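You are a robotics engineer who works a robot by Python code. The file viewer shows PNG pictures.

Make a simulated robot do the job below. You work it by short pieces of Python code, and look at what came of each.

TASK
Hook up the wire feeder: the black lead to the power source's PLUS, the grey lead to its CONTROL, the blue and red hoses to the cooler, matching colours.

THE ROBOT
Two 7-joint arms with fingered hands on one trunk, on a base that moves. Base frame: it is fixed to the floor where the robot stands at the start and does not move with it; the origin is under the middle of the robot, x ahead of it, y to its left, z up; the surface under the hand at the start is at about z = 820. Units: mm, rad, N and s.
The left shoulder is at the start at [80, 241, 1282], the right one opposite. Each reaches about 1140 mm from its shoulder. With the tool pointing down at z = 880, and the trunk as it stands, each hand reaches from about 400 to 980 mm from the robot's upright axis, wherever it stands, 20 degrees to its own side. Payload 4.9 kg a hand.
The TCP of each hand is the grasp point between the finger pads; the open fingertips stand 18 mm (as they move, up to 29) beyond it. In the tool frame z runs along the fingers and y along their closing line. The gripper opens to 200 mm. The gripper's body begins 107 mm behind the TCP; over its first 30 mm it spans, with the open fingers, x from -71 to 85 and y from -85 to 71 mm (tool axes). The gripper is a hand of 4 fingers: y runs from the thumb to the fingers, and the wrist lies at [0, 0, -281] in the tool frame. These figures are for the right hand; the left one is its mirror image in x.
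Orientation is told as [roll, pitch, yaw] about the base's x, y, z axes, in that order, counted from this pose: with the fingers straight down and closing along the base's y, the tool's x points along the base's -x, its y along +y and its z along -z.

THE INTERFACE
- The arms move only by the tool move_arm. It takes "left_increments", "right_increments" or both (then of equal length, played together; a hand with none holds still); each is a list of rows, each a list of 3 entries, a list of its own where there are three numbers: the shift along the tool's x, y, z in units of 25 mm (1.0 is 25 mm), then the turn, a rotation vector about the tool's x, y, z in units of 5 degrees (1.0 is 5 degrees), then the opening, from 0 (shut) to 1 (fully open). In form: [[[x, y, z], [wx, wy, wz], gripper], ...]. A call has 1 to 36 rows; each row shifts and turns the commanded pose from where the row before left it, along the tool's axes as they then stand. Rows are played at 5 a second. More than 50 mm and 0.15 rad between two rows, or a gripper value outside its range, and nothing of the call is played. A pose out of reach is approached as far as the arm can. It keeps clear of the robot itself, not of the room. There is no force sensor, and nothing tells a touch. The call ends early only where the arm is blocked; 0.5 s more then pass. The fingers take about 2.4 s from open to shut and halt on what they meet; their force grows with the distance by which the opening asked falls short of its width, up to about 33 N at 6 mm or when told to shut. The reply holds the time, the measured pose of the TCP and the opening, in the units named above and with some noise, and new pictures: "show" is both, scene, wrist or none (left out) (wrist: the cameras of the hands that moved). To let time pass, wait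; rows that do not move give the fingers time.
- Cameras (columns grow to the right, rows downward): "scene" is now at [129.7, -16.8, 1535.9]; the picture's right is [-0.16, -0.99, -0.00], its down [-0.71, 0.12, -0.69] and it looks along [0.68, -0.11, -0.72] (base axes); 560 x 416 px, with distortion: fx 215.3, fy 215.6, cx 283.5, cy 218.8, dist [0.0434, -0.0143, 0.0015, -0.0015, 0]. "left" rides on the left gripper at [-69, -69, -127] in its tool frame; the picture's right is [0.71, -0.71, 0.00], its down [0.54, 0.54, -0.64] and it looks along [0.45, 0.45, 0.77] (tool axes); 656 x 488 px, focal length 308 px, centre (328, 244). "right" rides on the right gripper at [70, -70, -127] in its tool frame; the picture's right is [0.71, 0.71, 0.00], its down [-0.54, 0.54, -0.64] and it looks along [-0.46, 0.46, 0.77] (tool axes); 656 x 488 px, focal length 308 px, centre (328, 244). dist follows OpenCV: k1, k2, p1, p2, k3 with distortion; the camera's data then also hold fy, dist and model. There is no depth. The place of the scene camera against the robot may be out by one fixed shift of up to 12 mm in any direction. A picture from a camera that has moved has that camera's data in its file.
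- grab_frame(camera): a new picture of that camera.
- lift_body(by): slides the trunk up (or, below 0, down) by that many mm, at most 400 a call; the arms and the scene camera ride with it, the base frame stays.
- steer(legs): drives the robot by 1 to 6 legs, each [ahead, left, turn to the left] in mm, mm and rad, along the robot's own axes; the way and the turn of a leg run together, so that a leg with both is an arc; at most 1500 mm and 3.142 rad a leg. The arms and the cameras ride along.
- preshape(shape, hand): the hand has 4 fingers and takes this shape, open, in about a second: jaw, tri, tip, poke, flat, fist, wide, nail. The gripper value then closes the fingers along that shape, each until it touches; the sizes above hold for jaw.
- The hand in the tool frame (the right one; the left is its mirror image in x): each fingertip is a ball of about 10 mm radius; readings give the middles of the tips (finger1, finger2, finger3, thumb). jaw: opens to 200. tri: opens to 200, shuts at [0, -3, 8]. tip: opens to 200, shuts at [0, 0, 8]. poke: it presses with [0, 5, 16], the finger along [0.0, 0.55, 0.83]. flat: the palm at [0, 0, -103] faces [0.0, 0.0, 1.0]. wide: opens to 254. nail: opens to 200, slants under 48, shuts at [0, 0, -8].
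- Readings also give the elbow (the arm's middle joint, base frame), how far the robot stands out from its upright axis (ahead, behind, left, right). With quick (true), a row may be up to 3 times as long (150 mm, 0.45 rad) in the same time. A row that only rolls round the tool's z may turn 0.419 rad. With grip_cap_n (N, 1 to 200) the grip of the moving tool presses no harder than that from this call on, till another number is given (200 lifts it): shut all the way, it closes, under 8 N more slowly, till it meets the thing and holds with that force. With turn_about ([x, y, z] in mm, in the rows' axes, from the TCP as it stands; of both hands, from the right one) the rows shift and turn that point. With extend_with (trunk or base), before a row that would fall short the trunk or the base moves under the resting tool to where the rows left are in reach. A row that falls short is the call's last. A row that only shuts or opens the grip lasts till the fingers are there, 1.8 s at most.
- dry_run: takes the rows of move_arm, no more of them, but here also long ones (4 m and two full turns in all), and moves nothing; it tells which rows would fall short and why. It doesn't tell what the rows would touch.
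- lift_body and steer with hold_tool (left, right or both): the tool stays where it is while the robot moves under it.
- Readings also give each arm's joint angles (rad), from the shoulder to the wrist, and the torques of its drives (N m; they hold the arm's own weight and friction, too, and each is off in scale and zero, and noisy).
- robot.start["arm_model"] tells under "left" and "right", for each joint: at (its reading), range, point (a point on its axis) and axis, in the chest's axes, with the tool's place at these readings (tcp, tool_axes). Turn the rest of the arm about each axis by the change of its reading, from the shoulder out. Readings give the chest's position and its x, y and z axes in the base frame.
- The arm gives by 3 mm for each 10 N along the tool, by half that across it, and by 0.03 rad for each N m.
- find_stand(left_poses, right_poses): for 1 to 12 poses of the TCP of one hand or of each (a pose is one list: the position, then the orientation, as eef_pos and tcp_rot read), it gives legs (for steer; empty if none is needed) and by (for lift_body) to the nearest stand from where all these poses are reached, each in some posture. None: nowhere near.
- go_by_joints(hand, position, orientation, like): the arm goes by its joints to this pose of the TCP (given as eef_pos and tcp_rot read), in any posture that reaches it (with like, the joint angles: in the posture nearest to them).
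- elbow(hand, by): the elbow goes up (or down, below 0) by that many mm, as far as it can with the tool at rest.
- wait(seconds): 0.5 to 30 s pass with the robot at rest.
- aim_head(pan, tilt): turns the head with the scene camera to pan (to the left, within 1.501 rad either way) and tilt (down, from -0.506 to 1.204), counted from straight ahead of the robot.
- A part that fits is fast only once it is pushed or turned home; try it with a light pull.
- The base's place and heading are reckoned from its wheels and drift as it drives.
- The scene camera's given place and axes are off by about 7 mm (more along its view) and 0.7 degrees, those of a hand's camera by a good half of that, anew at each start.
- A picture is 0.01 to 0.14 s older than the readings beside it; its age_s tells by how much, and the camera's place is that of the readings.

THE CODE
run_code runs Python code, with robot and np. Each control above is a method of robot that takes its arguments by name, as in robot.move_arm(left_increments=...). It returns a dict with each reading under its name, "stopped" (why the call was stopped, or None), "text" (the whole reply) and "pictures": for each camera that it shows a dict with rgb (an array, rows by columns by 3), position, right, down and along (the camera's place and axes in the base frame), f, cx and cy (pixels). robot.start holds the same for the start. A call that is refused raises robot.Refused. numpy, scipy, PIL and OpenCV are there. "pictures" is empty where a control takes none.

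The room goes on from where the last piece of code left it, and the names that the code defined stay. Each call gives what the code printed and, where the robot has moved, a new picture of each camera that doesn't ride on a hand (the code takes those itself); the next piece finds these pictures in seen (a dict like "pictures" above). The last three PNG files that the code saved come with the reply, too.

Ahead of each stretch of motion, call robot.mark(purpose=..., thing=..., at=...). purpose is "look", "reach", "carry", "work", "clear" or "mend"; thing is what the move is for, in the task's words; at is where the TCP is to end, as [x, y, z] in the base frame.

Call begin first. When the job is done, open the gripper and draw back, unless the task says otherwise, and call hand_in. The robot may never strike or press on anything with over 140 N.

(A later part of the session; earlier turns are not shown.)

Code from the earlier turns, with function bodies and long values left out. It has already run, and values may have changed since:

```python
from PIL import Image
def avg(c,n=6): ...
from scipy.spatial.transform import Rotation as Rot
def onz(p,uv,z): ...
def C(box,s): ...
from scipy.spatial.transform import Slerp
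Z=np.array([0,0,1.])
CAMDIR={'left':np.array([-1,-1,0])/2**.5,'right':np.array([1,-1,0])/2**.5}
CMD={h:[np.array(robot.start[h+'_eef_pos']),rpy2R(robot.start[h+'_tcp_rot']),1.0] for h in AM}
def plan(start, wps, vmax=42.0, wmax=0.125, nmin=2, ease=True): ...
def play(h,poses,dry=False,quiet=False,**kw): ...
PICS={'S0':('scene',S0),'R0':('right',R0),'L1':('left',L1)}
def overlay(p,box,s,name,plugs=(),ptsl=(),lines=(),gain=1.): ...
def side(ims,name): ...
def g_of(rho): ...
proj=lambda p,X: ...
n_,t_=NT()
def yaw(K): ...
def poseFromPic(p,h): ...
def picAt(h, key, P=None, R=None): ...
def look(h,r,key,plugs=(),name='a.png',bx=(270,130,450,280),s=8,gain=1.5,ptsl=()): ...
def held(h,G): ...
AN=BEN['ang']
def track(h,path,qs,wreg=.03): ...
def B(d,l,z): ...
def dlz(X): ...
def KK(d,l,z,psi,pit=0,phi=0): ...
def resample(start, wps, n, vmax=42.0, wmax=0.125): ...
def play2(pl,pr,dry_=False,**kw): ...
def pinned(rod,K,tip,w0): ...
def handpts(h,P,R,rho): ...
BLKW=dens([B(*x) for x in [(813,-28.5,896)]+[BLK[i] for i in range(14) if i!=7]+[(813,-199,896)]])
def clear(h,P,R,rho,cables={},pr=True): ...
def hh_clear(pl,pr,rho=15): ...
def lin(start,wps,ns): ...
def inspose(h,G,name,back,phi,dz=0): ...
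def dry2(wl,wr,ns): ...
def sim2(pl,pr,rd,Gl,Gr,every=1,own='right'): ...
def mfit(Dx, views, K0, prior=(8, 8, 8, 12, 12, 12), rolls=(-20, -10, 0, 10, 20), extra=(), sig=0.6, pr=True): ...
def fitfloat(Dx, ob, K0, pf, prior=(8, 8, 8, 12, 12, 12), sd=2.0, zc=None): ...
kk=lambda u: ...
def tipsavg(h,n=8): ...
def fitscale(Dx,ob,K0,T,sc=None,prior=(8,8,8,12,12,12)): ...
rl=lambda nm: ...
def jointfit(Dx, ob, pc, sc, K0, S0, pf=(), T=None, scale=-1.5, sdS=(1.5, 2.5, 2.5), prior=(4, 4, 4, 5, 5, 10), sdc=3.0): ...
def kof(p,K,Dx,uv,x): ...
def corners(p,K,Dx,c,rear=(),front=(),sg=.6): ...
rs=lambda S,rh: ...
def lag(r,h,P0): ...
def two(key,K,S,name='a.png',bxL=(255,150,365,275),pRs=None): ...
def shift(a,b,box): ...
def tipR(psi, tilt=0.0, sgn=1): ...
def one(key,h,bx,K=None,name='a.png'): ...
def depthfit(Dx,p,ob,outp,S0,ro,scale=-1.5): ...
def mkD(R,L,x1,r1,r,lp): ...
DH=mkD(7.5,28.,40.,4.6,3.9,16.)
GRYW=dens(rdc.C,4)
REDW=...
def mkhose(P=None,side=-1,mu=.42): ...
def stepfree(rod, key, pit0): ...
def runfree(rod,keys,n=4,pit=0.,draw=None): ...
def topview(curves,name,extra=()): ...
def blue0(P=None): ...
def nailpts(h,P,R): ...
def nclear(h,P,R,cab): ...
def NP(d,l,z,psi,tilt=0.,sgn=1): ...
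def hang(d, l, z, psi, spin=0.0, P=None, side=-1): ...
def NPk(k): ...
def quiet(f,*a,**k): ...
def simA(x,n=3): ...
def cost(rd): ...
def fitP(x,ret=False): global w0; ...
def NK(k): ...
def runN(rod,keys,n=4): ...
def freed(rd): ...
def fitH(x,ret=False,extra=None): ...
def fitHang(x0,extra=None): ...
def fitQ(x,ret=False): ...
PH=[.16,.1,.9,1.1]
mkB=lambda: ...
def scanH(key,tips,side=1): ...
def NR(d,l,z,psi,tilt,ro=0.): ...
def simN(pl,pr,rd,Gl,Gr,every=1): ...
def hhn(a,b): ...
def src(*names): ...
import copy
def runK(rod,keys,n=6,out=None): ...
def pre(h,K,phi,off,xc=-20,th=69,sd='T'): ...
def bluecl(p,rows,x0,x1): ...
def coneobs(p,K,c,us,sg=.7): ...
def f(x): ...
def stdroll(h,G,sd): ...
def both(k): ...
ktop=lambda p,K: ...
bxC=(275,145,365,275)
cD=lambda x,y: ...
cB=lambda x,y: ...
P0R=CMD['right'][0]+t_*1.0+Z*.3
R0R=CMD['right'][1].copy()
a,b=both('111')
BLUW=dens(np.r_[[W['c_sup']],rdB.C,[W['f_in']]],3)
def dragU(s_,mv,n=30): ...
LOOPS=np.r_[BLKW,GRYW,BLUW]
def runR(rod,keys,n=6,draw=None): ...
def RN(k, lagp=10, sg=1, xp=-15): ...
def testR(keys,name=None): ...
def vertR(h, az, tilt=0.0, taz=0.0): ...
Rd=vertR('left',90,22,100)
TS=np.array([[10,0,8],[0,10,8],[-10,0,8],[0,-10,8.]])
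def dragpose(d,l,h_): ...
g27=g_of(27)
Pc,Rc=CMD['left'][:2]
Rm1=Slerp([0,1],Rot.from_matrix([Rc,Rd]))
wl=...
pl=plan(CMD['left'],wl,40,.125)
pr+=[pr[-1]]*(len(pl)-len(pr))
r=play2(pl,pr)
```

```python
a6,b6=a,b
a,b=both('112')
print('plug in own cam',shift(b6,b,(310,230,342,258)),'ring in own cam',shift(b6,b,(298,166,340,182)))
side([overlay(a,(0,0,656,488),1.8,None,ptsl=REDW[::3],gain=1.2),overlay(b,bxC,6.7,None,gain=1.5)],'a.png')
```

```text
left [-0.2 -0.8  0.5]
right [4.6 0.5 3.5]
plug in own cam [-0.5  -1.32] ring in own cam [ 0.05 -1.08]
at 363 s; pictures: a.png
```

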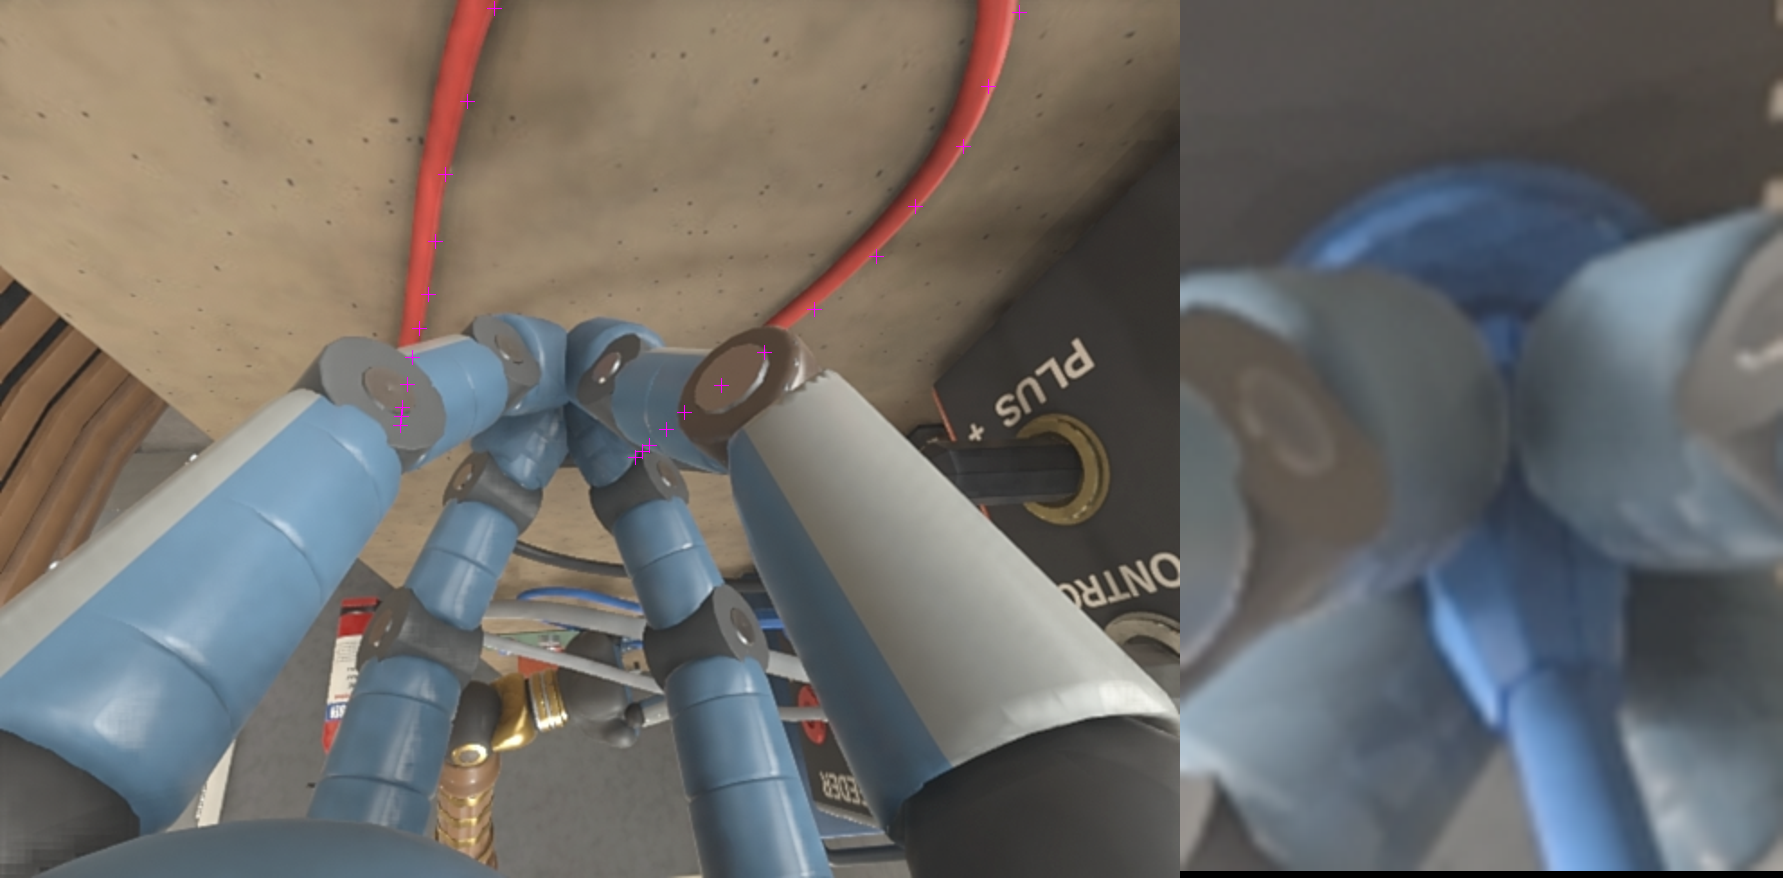

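```python
Pc,Rc=P0R+n_*16,R0R
hov=NP(476,-38,1005,-103,0,-1);hov=(hov[0],hov[1],g27)
def azR(az,tilt,taz=180): return vertR('right',az,tilt,taz)
wr=[(Pc-n_*22+Z*45,Rc,g27),(B(715,-490,1025),azR(-100,58),g27),(B(610,-400,1050),azR(-140,25),g27),(B(520,-220,1040),azR(-195,5),g27),hov]
pr=[(P0R+n_*x,R0R,g) for x,g in ((20,0.),(20,.12),(19,.2),(16,g27))];pr+=plan(pr[-1],wr,42,.135)
pl=plan(CMD['left'],[dragpose(622,35,1.5)],20,.1)
pl+=plan(pl[-1],[dragpose(508,74,1.5)],16,.1)
wait_l=(B(590,175,1000),vertR('left',110,15,100),g_of(24))
pl+=plan(pl[-1],[(dragpose(522,72,45)[0],Rd,0.03),wait_l],30,.1)
print(len(pl),len(pr));pl+=[pl[-1]]*(len(pr)-len(pl));pr+=[pr[-1]]*(len(pl)-len(pr))
for p,q in list(zip(pl,pr)):
    c_=clear('right',q[0],q[1],27,{'grey':GRYW,'blue':BLUW},False);print(dlz(p[0]).round(),dlz(q[0]).round(),{k:round(v) for k,v in c_.items()},'hh %.0f'%hh_clear(p,q,27))
qR=np.array(r['right_joint angles']);tr=track('right',[p[:2] for p in pr],qR);print(tr[-1][0].round(2),'mg %.2f e %.1f'%(min(t[1] for t in tr),max(t[2] for t in tr)),dlz(tr[-1][3]).round())
x=play2(pl,pr,True)
```

```text
25 31
[629.  33. 889.] [ 785. -500.  896.] {'bench': 25, 'box': 6, 'grey': 238, 'blue': 1, 'black': 242} hh 442
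[629.  33. 876.] [ 785. -500.  896.] {'bench': 25, 'box': 6, 'grey': 238, 'blue': 1, 'black': 242} hh 441
[629.  32. 860.] [ 784. -500.  896.] {'bench': 25, 'box': 7, 'grey': 238, 'blue': 1, 'black': 242} hh 441
[629.  32. 848.] [ 781. -500.  896.] {'bench': 25, 'box': 10, 'grey': 238, 'blue': 2, 'black': 242} hh 440
[628.  31. 843.] [ 773. -500.  913.] {'bench': 42, 'box': 18, 'grey': 239, 'blue': 14, 'black': 240} hh 439
[622.  34. 843.] [ 758. -499.  944.] {'bench': 73, 'box': 34, 'grey': 241, 'blue': 19, 'black': 238} hh 439
[611.  38. 843.] [ 742. -496.  979.] {'bench': 112, 'box': 48, 'grey': 237, 'blue': 46, 'black': 238} hh 438
[597.  42. 843.] [ 732. -494. 1003.] {'bench': 140, 'box': 56, 'grey': 234, 'blue': 69, 'black': 241} hh 441
[584.  47. 843.] [ 722. -492. 1020.] {'bench': 158, 'box': 63, 'grey': 234, 'blue': 87, 'black': 247} hh 445
[570.  51. 843.] [ 707. -487. 1029.] {'bench': 167, 'box': 74, 'grey': 234, 'blue': 99, 'black': 250} hh 447
[557.  56. 843.] [ 691. -479. 1035.] {'bench': 173, 'box': 87, 'grey': 231, 'blue': 110, 'black': 250} hh 445
[543.  61. 843.] [ 677. -469. 1040.] {'bench': 178, 'box': 98, 'grey': 227, 'blue': 122, 'black': 248} hh 441
[529.  65. 843.] [ 662. -457. 1043.] {'bench': 183, 'box': 111, 'grey': 222, 'blue': 135, 'black': 243} hh 437
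[519.  69. 843.] [ 648. -442. 1046.] {'bench': 187, 'box': 124, 'grey': 214, 'blue': 149, 'black': 236} hh 429
[514.  70. 843.] [ 633. -426. 1049.] {'bench': 191, 'box': 139, 'grey': 205, 'blue': 161, 'black': 227} hh 419
[518.  70. 854.] [ 618. -409. 1050.] {'bench': 195, 'box': 154, 'grey': 195, 'blue': 171, 'black': 217} hh 399
[525.  69. 876.] [ 602. -390. 1050.] {'bench': 197, 'box': 168, 'grey': 183, 'blue': 176, 'black': 207} hh 373
[533.  70. 901.] [ 588. -370. 1049.] {'bench': 198, 'box': 179, 'grey': 172, 'blue': 180, 'black': 197} hh 348
[543.  78. 924.] [ 576. -350. 1049.] {'bench': 200, 'box': 190, 'grey': 161, 'blue': 183, 'black': 188} hh 332
[553.  91. 944.] [ 565. -328. 1048.] {'bench': 201, 'box': 202, 'grey': 150, 'blue': 184, 'black': 179} hh 323
[562. 109. 962.] [ 554. -306. 1046.] {'bench': 201, 'box': 213, 'grey': 140, 'blue': 186, 'black': 170} hh 314
[572. 128. 976.] [ 544. -282. 1045.] {'bench': 201, 'box': 225, 'grey': 131, 'blue': 191, 'black': 162} hh 306
[581. 150. 989.] [ 534. -257. 1043.] {'bench': 201, 'box': 229, 'grey': 123, 'blue': 199, 'black': 155} hh 294
[587. 167. 997.] [ 523. -229. 1041.] {'bench': 199, 'box': 233, 'grey': 119, 'blue': 211, 'black': 150} hh 278
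[ 590.  175. 1000.] [ 513. -199. 1038.] {'bench': 196, 'box': 237, 'grey': 116, 'blue': 226, 'black': 146} hh 253
[ 590.  175. 1000.] [ 504. -168. 1032.] {'bench': 191, 'box': 241, 'grey': 112, 'blue': 242, 'black': 143} hh 220
[ 590.  175. 1000.] [ 496. -136. 1025.] {'bench': 184, 'box': 247, 'grey': 107, 'blue': 261, 'black': 137} hh 188
[ 590.  175. 1000.] [ 489. -105. 1016.] {'bench': 176, 'box': 251, 'grey': 102, 'blue': 281, 'black': 129} hh 157
[ 590.  175. 1000.] [ 482.  -73. 1008.] {'bench': 168, 'box': 255, 'grey': 98, 'blue': 305, 'black': 123} hh 127
[ 590.  175. 1000.] [ 478.  -49. 1001.] {'bench': 162, 'box': 259, 'grey': 98, 'blue': 324, 'black': 122} hh 106
[ 590.  175. 1000.] [476. -38. 998.] {'bench': 159, 'box': 262, 'grey': 99, 'blue': 333, 'black': 123} hh 97
[-0.21  1.07 -1.53  1.65  1.07 -1.64  2.05] mg 0.19 e 0.1 [ 544. -447. 1268.]
31 ['every row is in reach']
at 363 s; pictures: scene
```

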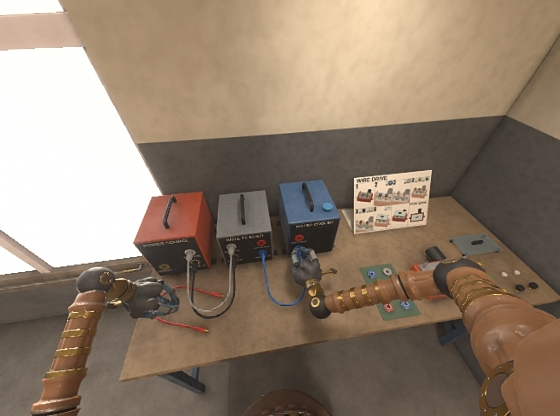

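```python
robot.mark(purpose='work',thing='red hose, draw it out from under the leads',at=[float(v) for v in dragpose(508,74,1.5)[0]])
r=play2(pl,pr,grip_cap_n=16)
```

```text
left t 370.5 stopped None pos [ 530.   303.  1001.4] err [-1.21 -2.01  1.4 ] rot err deg [-0.03  0.12  0.12] w 48.3
  q [1.649, 1.286, -1.831, 1.939, 1.438, -1.312, -1.7] elbow [84.7, 376.1, 1343.0] chest z 1479.3
  tips [[-33.0, -0.1, 7.5], [0.1, 34.0, 7.4], [33.4, 0.5, 8.6], [-0.1, -33.3, 8.1]]
right t 370.5 stopped None pos [469.3  74.4 997.6] err [0.68 2.73 0.1 ] rot err deg [-0.06  0.06  0.13] w 56.2
  q [-0.215, 0.96, -1.412, 1.665, 0.963, -1.756, 1.991] elbow [605.8, -316.2, 1230.7] chest z 1479.3
  tips [[38.3, -0.2, 8.3], [-0.3, 37.9, 7.5], [-38.7, -0.4, 9.0], [-0.3, -38.3, 7.5]]
at 371 s; pictures: scene
```

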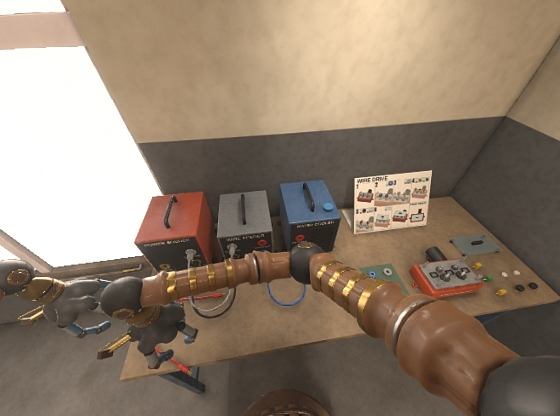

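```python
a,b=both('113');pS=avg('scene',3);PICS['S113']=('scene',pS)
side([overlay(a,(0,0,656,488),1.4,None,gain=1.2),overlay(b,(0,0,656,488),1.4,None,gain=1.2)],'a.png')
```

```text
left [-2.7 -2.9 -0.5]
right [0.5 4.  1.2]
at 371 s; pictures: a.png
```

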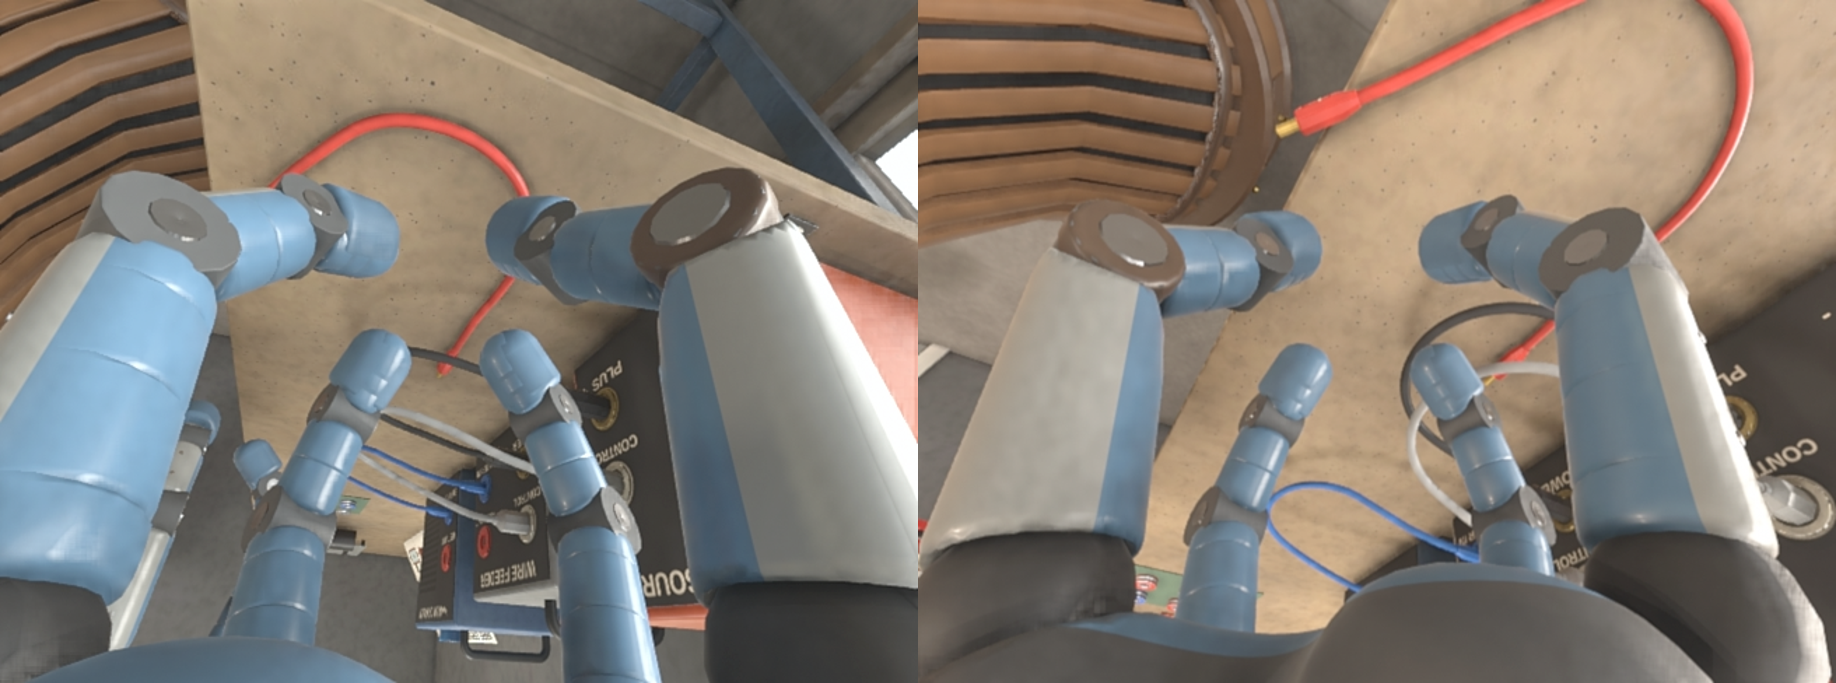

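```python
bx=(245,50,345,115);overlay(b,bx,12,'a.png',gain=1.2)
f=lambda x,y:((x-918)/1.4-.15,y/1.4-.15)
Pb=poseFromPic(PICS['R113'][1],'right');bb=picAt('right','R113',*Pb)
for nm,u,z in [('tip',(1278,131),825),('sh',(1299,123),825),('cone',(1362,96),825),('h1',(1420,71),825),('h2',(1500,35),825),('h3',(1570,3),825),('h4',(1720,10),825),('h5',(1745,80),825),('h6',(1722,165),825),('h7',(1670,228),825),('h8',(1545,328),825),('r2c',(1525,350),828),('r2tip',(1485,382),828),('edge',(1392,3),821),('edge',(1300,175),821),('edge',(1200,370),821)]:
    print(nm,dlz(onz(b,f(*u),z)).round(1))
Image.fromarray(pS['rgb']).crop((120,300,230,400)).resize((1100,1000),Image.BICUBIC).save('b.png')
```

```text
tip [411.  -50.2 825. ]
sh [420.4 -38.7 825. ]
cone [446.5  -4.2 825. ]
h1 [468.9  25.5 825. ]
h2 [497.1  63.9 825. ]
h3 [519.6  95.1 825. ]
h4 [591.9 137.1 825. ]
h5 [636.8 126.  825. ]
h6 [673.1  90.3 825. ]
h7 [684.5  43.7 825. ]
h8 [676.4 -73.1 825. ]
r2c [677.5 -99.8 828. ]
r2tip [ 674.3 -150.8  828. ]
edge [437.4  43.  821. ]
edge [435.3 -69.5 821. ]
edge [ 434.6 -291.3  821. ]
at 371 s; pictures: a.png, b.png
```

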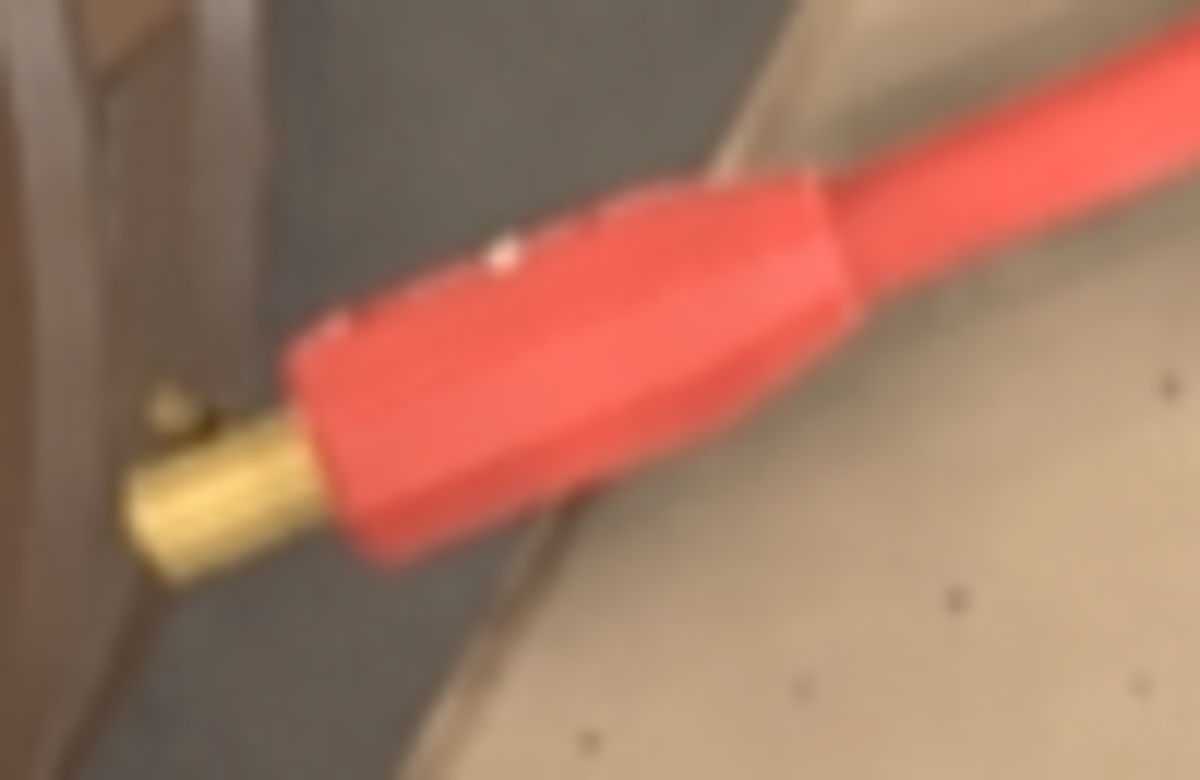

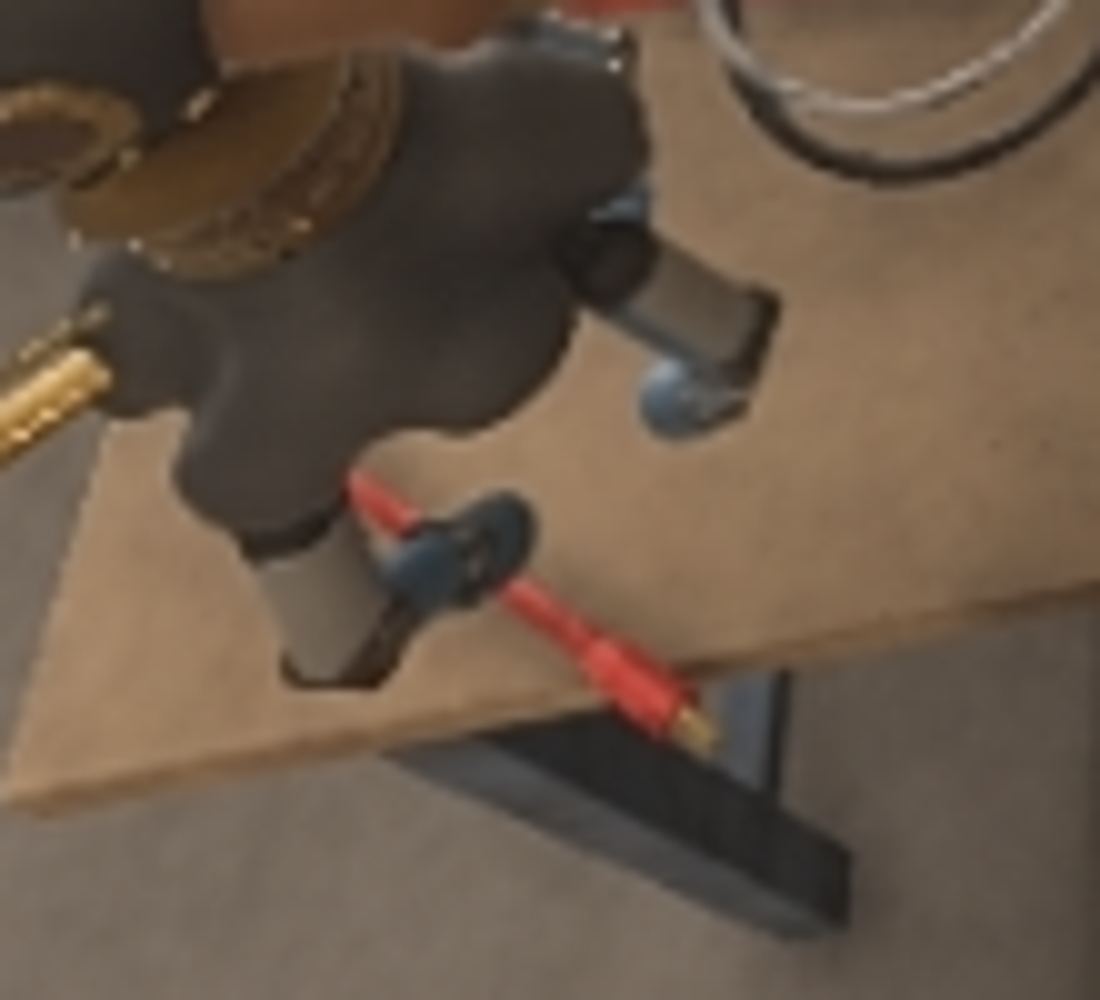

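```python
c=C(bx,12)
sh=onz(b,c(332,462),828);ce=onz(b,c(838,245),828.5);tp=onz(b,c(152,537),827.7)
hd=np.degrees(np.arctan2(*(dlz(tp)-dlz(ce))[1::-1]));print(dlz(sh),dlz(ce),dlz(tp),hd,np.linalg.norm(sh-ce),np.linalg.norm(sh-tp))
Kr=KK(*dlz(sh)[:2],828,hd,0,0);pp=dlz(Kr[0]-Kr[1][:,0]*15)
w=NP(pp[0],pp[1],828.5+42,hd,0,-1);w=(w[0],w[1],.135)
print(nclear('right',*CMD['right'][:2],{'loops':LOOPS}),nclear('right',*NP(pp[0],pp[1],828.5,hd,0,-1)[:2],{'loops':LOOPS}))
Xh,rh=handpts('left',*CMD['left'][:2],24)
def hnr(p,pl_=None,rho=24):
    Xh,rh=handpts('left',*(pl_ or CMD['left'])[:2],rho);Xn,rn=nailpts('right',p[0],p[1]);return (np.linalg.norm(Xh[:,None]-Xn[None],axis=2)-rh[:,None]-rn[None]).min()
ps=resample(CMD['right'],[w],11);ps=[(p[0],p[1],max(.135,1-.1*(i+1))) for i,p in enumerate(ps)]
print([round(hnr(p)) for p in [CMD['right']]+ps])
x=play('right',ps+[NP(pp[0],pp[1],826,hd,0,-1)],True)
if 'every row' in x['text'] and hnr(CMD['right'])>55:
    robot.mark(purpose='reach',thing='red hose',at=[float(v) for v in NP(pp[0],pp[1],828,hd,0,-1)[0]])
    r=robot.preshape(shape='nail',hand='right');CMD['right'][2]=1.
    r=play('right',ps)
```

```text
[420.68 -37.96 828.  ] [444.94  -5.8  828.5 ] [411.55 -49.87 827.7 ] -127.14862606228836 40.28396632787222 15.008716543735108
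{'bench': 166, 'loops': 117} {'bench': -10, 'loops': 79}
[63, 65, 69, 75, 81, 87, 93, 101, 109, 118, 124, 127]
12 ['every row is in reach']
right t 374.2 stopped None pos [422.2  71.2 864.3] err [ 1.35 -1.64  1.3 ] rot err deg [-0.35 -0.22  0.22] w 44.6
  q [-0.271, 0.766, -1.456, 1.515, 0.756, -1.613, 2.361] elbow [543.2, -326.1, 1161.8] chest z 1479.4
  tips [[144.7, 0.1, -11.5], [-0.3, 24.8, -8.7], [-146.0, 0.3, -12.3], [-0.4, -35.0, -5.7]]
at 374 s; pictures: scene
```

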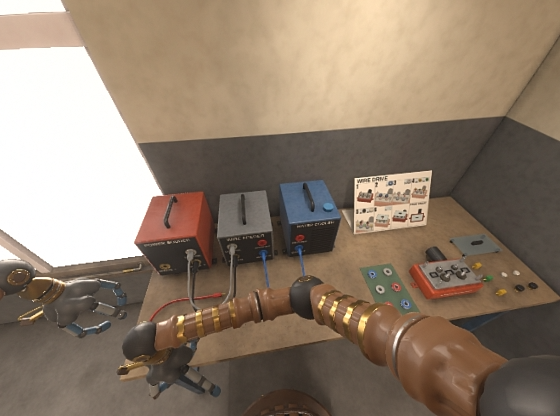

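```python
PICS['R114']=('right',avg('right',3));b=picAt('right','R114');print((poseFromPic(PICS['R114'][1],'right')[0]-CMD['right'][0])@np.c_[n_,t_,Z])
overlay(b,(0,0,656,488),1.5,'b.png',[(DH,*Kr)])
uv=proj(b,Kr[0]-Kr[1][:,0]*15);bx=tuple(int(v) for v in np.r_[uv-[75,55],uv+[75,55]]);print(bx)
overlay(b,bx,8,'a.png',[(DH,*Kr)],gain=1.1)
```

```text
[ 1.09 -0.66  1.83]
(248, 141, 398, 251)
at 375 s; pictures: b.png, a.png
```

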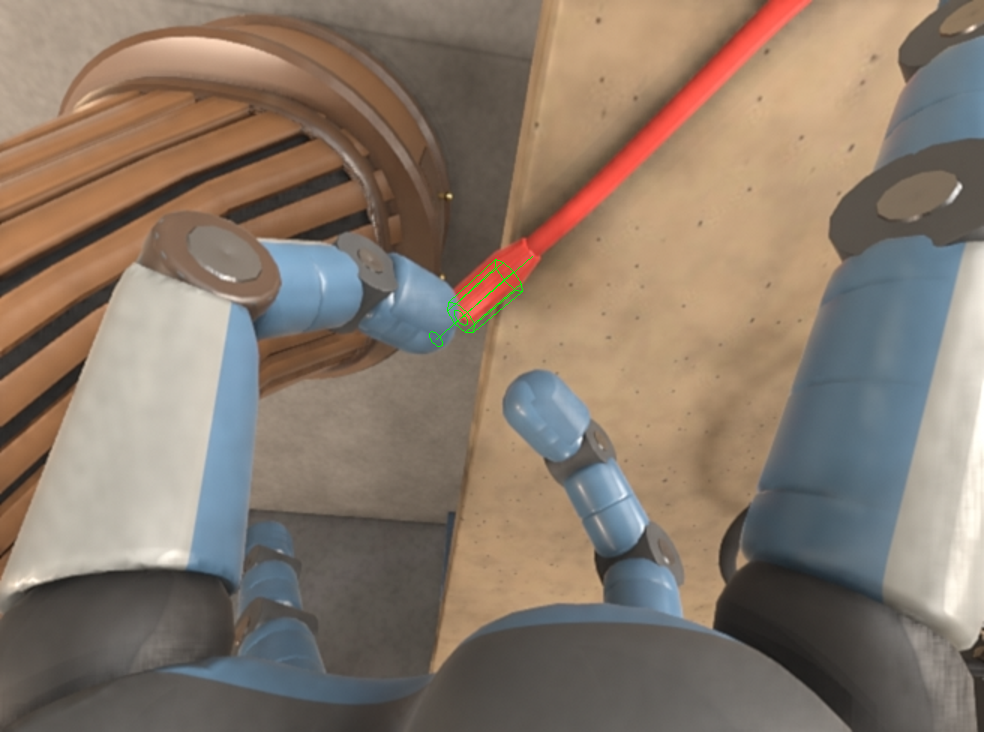

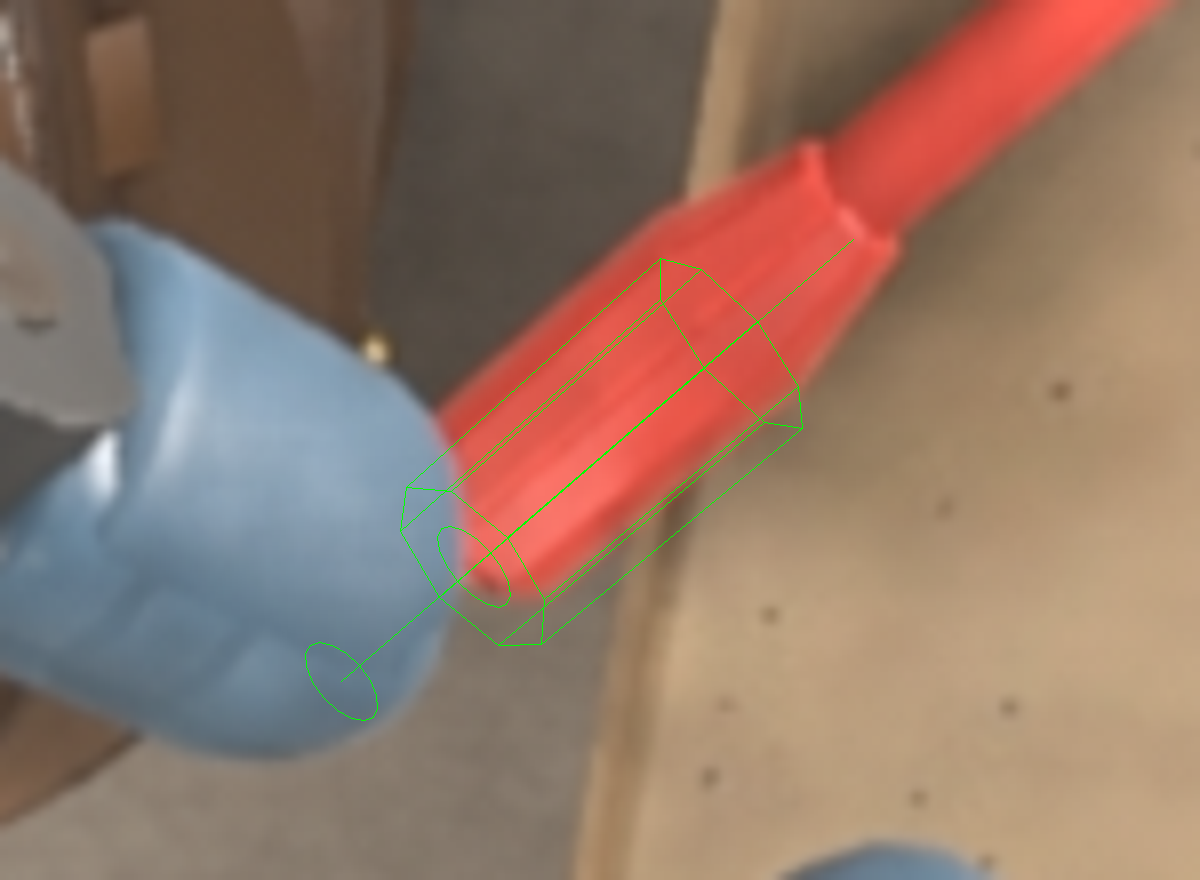

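```python
c=C(bx,8);zc=826.8
ce=onz(b,c(853,200),zc+.3);re_=onz(b,c(735,298),zc);fr=onz(b,c(482,508),zc-.5)
print(dlz(ce),dlz(re_),dlz(fr),np.linalg.norm(ce-re_))
hd=np.degrees(np.arctan2(*(dlz(fr)-dlz(ce))[1::-1]));u=np.array([np.cos(np.radians(hd)),np.sin(np.radians(hd))]);sh=dlz(ce)[:2]+40*u
Kr=KK(*sh,zc-.5,hd,0,0);pp=sh-15*u;print(hd,pp)
w=NP(pp[0],pp[1],828.5,hd,0,-1);w=(w[0],w[1],.135);wm=(w[0]+Z*18,w[1],.135)
tq0=np.array(r[[k for k in r if k.startswith('right') and 'torq' in k][0]]);print(tq0)
r=play('right',plan(CMD['right'],[wm,w],12,.1))
print(r[[k for k in r if k.startswith('right') and 'torq' in k][0]])
```

```text
[444.35  -3.54 827.1 ] [437.33 -12.5  826.8 ] [420.75 -33.53 826.3 ] 11.388695521031545
-128.19652136360696 [428.89 -23.18]
[-0.13 24.58 10.64  8.71  0.    0.23 -0.03]
right t 376.4 stopped None pos [421.2  75.7 821.1] err [1.82 0.31 0.1 ] rot err deg [ 0.44 -0.27  0.06] w 27.0
  q [-0.29, 0.735, -1.47, 1.431, 0.719, -1.525, 2.354] elbow [530.4, -327.4, 1150.6] chest z 1478.3
  tips [[145.9, 0.1, -12.6], [0.2, 23.2, -7.9], [-146.0, 0.3, -12.3], [0.2, -22.0, -8.3]]
[-0.38, 22.91, 9.13, 7.72, -0.11, 0.32, 0.11]
at 376 s; pictures: scene
```

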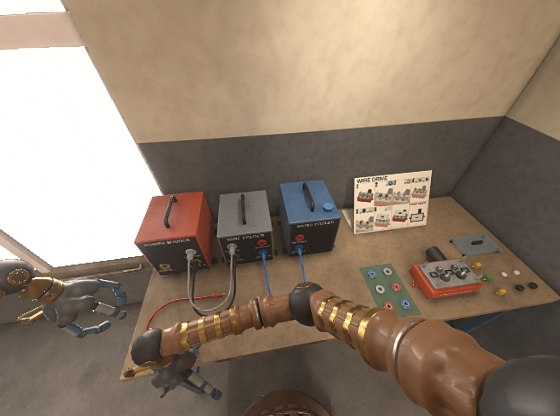

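```python
b=look('right',r,'R115',[(DH,*Kr)],'a.png',bx=(250,110,400,270),s=7,gain=1.1)
```

```text
cam-derived err [-0.65  0.8   0.99]
at 376 s; pictures: a.png
```

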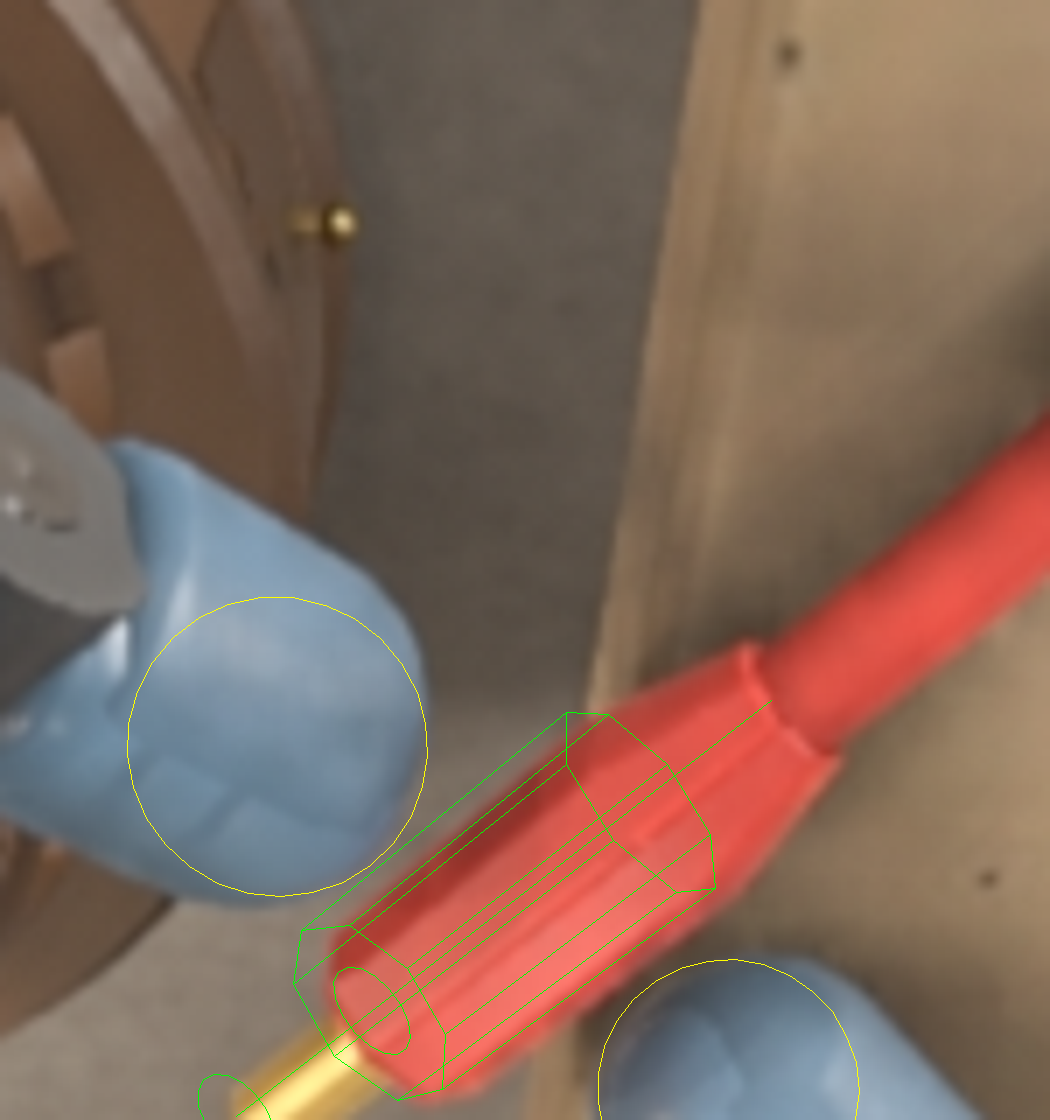

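```python
Pp,Rp=CMD['right'][0].copy(),CMD['right'][1].copy()
r=play('right',[(Pp,Rp,0.)],grip_cap_n=5)
if 9<r['right_grip_width']<19:
    robot.mark(purpose='carry',thing='red hose',at=[float(v) for v in B(690,-392,1320)])
    r=play('right',[(Pp+Z*z,Rp,0.) for z in (6,14,22,30)])
```

```text
right t 377.6 stopped None pos [421.4  76.1 821.8] err [2.02 0.71 0.8 ] rot err deg [ 0.65 -0.37 -0.17] w 10.5
  q [-0.288, 0.735, -1.468, 1.431, 0.717, -1.524, 2.356] elbow [530.4, -327.4, 1150.6] chest z 1478.4
  tips [[143.4, 0.4, -11.2], [0.2, 16.5, -7.2], [-137.7, 0.3, -6.5], [-0.6, -14.0, -8.4]]
right t 378.9 stopped None pos [418.9  74.1 849.6] err [-0.48 -1.29 -1.4 ] rot err deg [-0.05 -0.1  -0.11] w 10.5
  q [-0.281, 0.754, -1.457, 1.485, 0.744, -1.583, 2.375] elbow [537.7, -323.2, 1157.8] chest z 1480.8
  tips [[132.6, -0.1, -1.3], [0.2, 16.5, -7.2], [-122.1, -0.2, 2.9], [-0.6, -14.0, -8.4]]
at 379 s; pictures: scene
```

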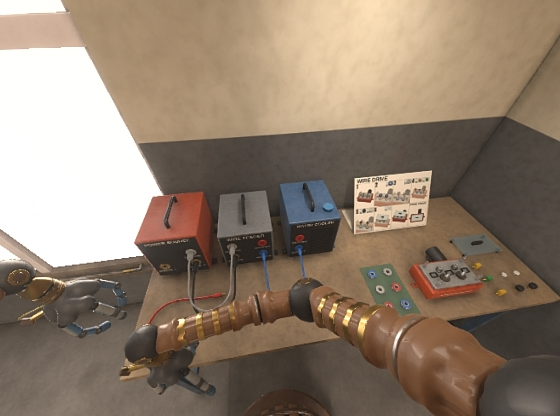

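```python
Gr=(Rp.T@(Kr[0]+Z*1.5-Pp),Rp.T@Kr[1])
b=look('right',r,'R116',[(DH,*held('right',Gr))],'a.png',bx=(250,150,420,320),s=6,gain=1.1)
PICS['L116']=('left',avg('left',3));a=picAt('left','L116');side([overlay(a,(0,0,656,488),1.4,None),overlay(b,(0,0,656,488),1.4,None)],'b.png')
```

```text
cam-derived err [-0.22 -0.58 -0.36]
at 379 s; pictures: a.png, b.png
```

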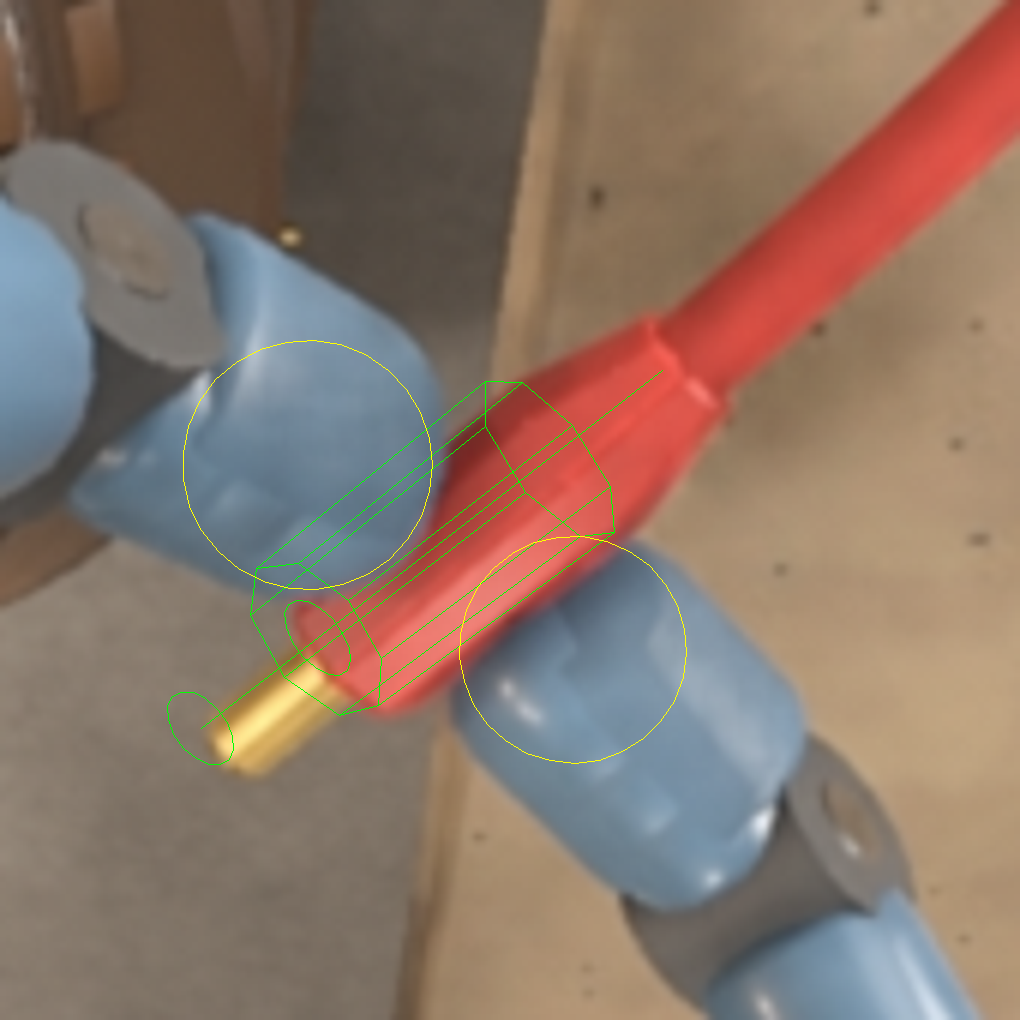

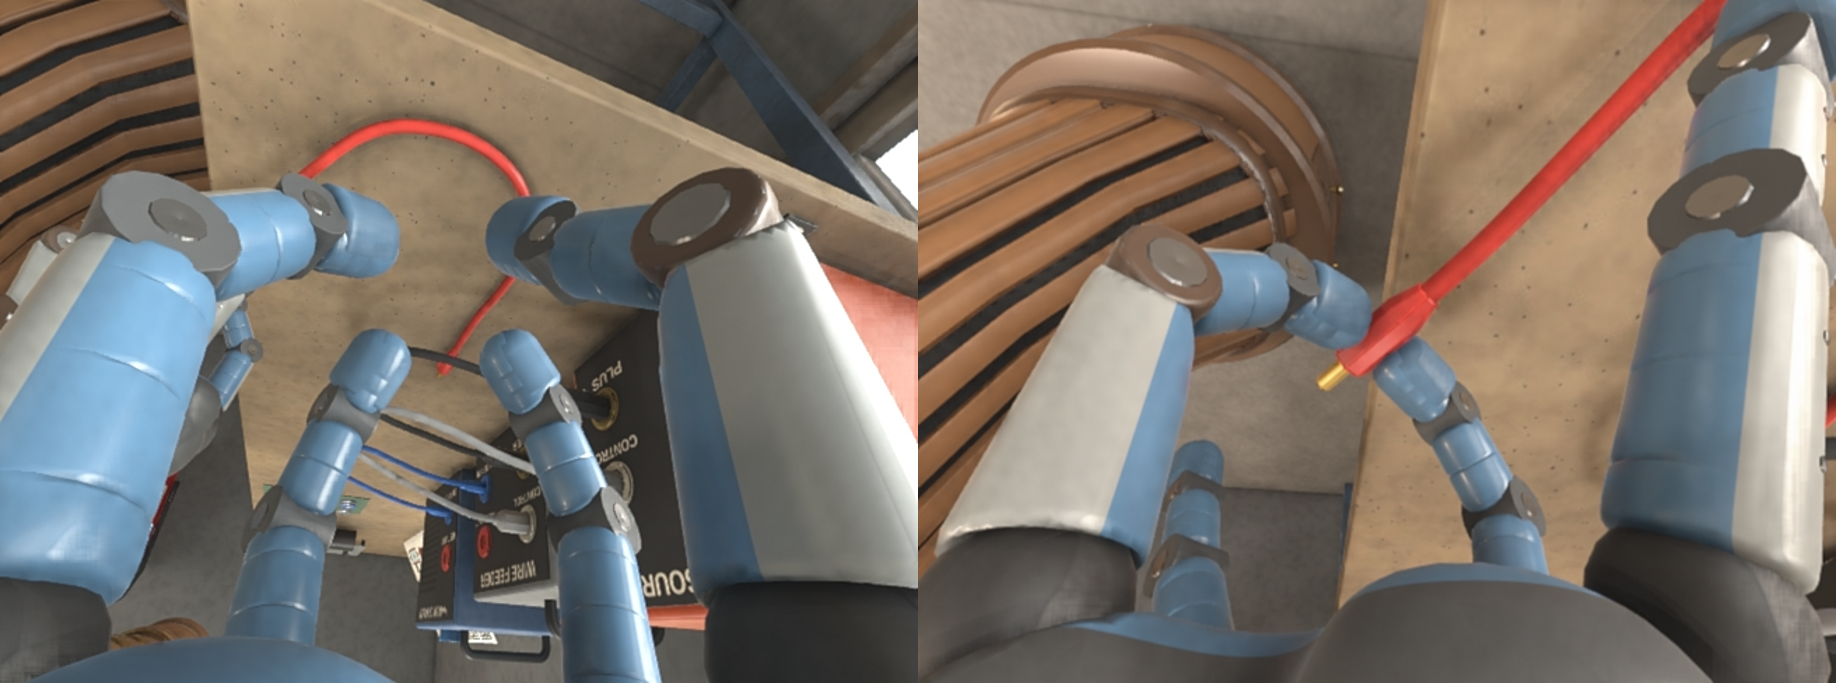

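```python
K1=held('right',Gr);kr0=(*dlz(K1[0]),yaw(K1)-AN,0,0);print(np.round(kr0,1))
rr0=mkhose(PH,1);pinned(rr0,KK(*kr0),B(674,-151,826),np.zeros((21,3)));print(dlz(rr0.X).round()[::3])
rr0.step(KK(*kr0));print(dlz(rr0.X).round()[::3])
q0=np.array(r['right_joint angles'])
def testR(keys,name=None,sg=-1):
    dr=[];r_=copy.deepcopy(rr0);Kf=runR(r_,[kr0]+keys,draw=dr)
    ps=lin(RN(kr0,sg=sg),[RN(k,sg=sg) for k in keys],[4]*len(keys));tr=track('right',[p[:2] for p in ps],q0)
    for j in range(3,len(ps),4): print('   q',tr[j][0].round(2),'mg %.2f e %.1f'%(tr[j][1],tr[j][2]),'elbow',dlz(tr[j][3]).round(),'wrist',dlz(ps[j][0]-ps[j][1][:,2]*281).round(),nclear('right',*ps[j][:2],{'loops':LOOPS}))
    if name: topview(dr,name,[(dlz(rr0.X),(255,0,0)),(dlz(BLUW),(0,0,255))])
    return r_,Kf,tr
keysA=[(440,-90,900,-112,7,0),(455,-190,970,-92,16,0),(490,-300,1040,-68,25,0),(560,-400,1110,-38,34,0),(630,-440,1200,-5,45,0),(665,-420,1285,22,56,0),(675,-395,1330,35,60,0)]
rA,KA,trA=testR(keysA,'a.png')
```

```text
[ 419.6  -35.   857.8 -128.2    0.     0. ]
[[ 444.   -4.  858.]
 [ 491.   55.  849.]
 [ 537.  113.  835.]
 [ 606.  136.  826.]
 [ 669.   98.  825.]
 [ 682.   26.  825.]
 [ 677.  -49.  826.]
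 [ 675. -111.  828.]
 [ 674. -151.  829.]]
[[ 444.   -4.  858.]
 [ 491.   55.  849.]
 [ 537.  113.  835.]
 [ 606.  136.  826.]
 [ 669.   98.  825.]
 [ 682.   26.  825.]
 [ 677.  -49.  826.]
 [ 675. -111.  828.]
 [ 673. -151.  829.]]
(440, -90, 900, -112, 7, 0) free [ 675. -139.  829.] head -88 pitch 1 roll -8 M [-0.   -0.02 -0.01] N 0.36 loops 44 blue 182
(455, -190, 970, -92, 16, 0) free [ 690. -140.  828.] head -61 pitch 1 roll -23 M [-0.   -0.03  0.  ] N 0.30 loops 37 blue 181
(490, -300, 1040, -68, 25, 0) free [ 706. -127.  828.] head -16 pitch 0 roll -44 M [-0.01 -0.03  0.  ] N 0.25 loops 35 blue 184
(560, -400, 1110, -38, 34, 0) free [ 672. -138.  828.] head 35 pitch 1 roll -73 M [-0.01 -0.04 -0.  ] N 0.14 loops 37 blue 138
(630, -440, 1200, -5, 45, 0) free [ 624. -208.  829.] head 64 pitch -14 roll -82 M [-0.01 -0.04  0.  ] N 0.08 loops 45 blue 53
(665, -420, 1285, 22, 56, 0) free [ 600. -261.  833.] head 86 pitch -35 roll -88 M [-0.01 -0.03  0.01] N 0.05 loops 53 blue 44
(675, -395, 1330, 35, 60, 0) free [ 578. -299.  835.] head 106 pitch -49 roll -89 M [-0.01 -0.03  0.01] N 0.02 loops 85 blue 43
   q [-0.18  0.86 -1.55  1.57  0.91 -1.67  2.13] mg 0.34 e 0.0 elbow [ 494. -465. 1190.] wrist [ 455.  -53. 1171.] {'bench': 48, 'loops': 64}
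   q [-0.04  1.16 -1.8   1.84  1.19 -1.66  1.98] mg 0.34 e 0.0 elbow [ 571. -513. 1292.] wrist [ 457. -119. 1233.] {'bench': 101, 'loops': 100}
   q [ 0.1   1.43 -1.94  2.11  1.29 -1.66  1.69] mg 0.35 e 0.0 elbow [ 610. -574. 1402.] wrist [ 452. -206. 1293.] {'bench': 154, 'loops': 151}
   q [ 0.31  1.68 -2.01  2.36  1.15 -1.6   1.19] mg 0.20 e 0.1 elbow [ 603. -671. 1513.] wrist [ 457. -320. 1348.] {'bench': 208, 'loops': 226}
   q [ 0.64  1.83 -1.91  2.54  0.87 -1.45  0.55] mg 0.02 e 0.1 elbow [ 541. -797. 1580.] wrist [ 463. -425. 1413.] {'bench': 278, 'loops': 274}
   q [ 0.93  1.82 -1.73  2.57  0.74 -1.12 -0.02] mg 0.00 e 8.1 elbow [ 461. -892. 1584.] wrist [ 475. -497. 1463.] {'bench': 343, 'loops': 305}
   q [ 1.02  1.82 -1.64  2.55  0.79 -0.9  -0.27] mg 0.02 e 0.1 elbow [ 429. -917. 1587.] wrist [ 497. -519. 1493.] {'bench': 382, 'loops': 334}
at 379 s; pictures: a.png
```

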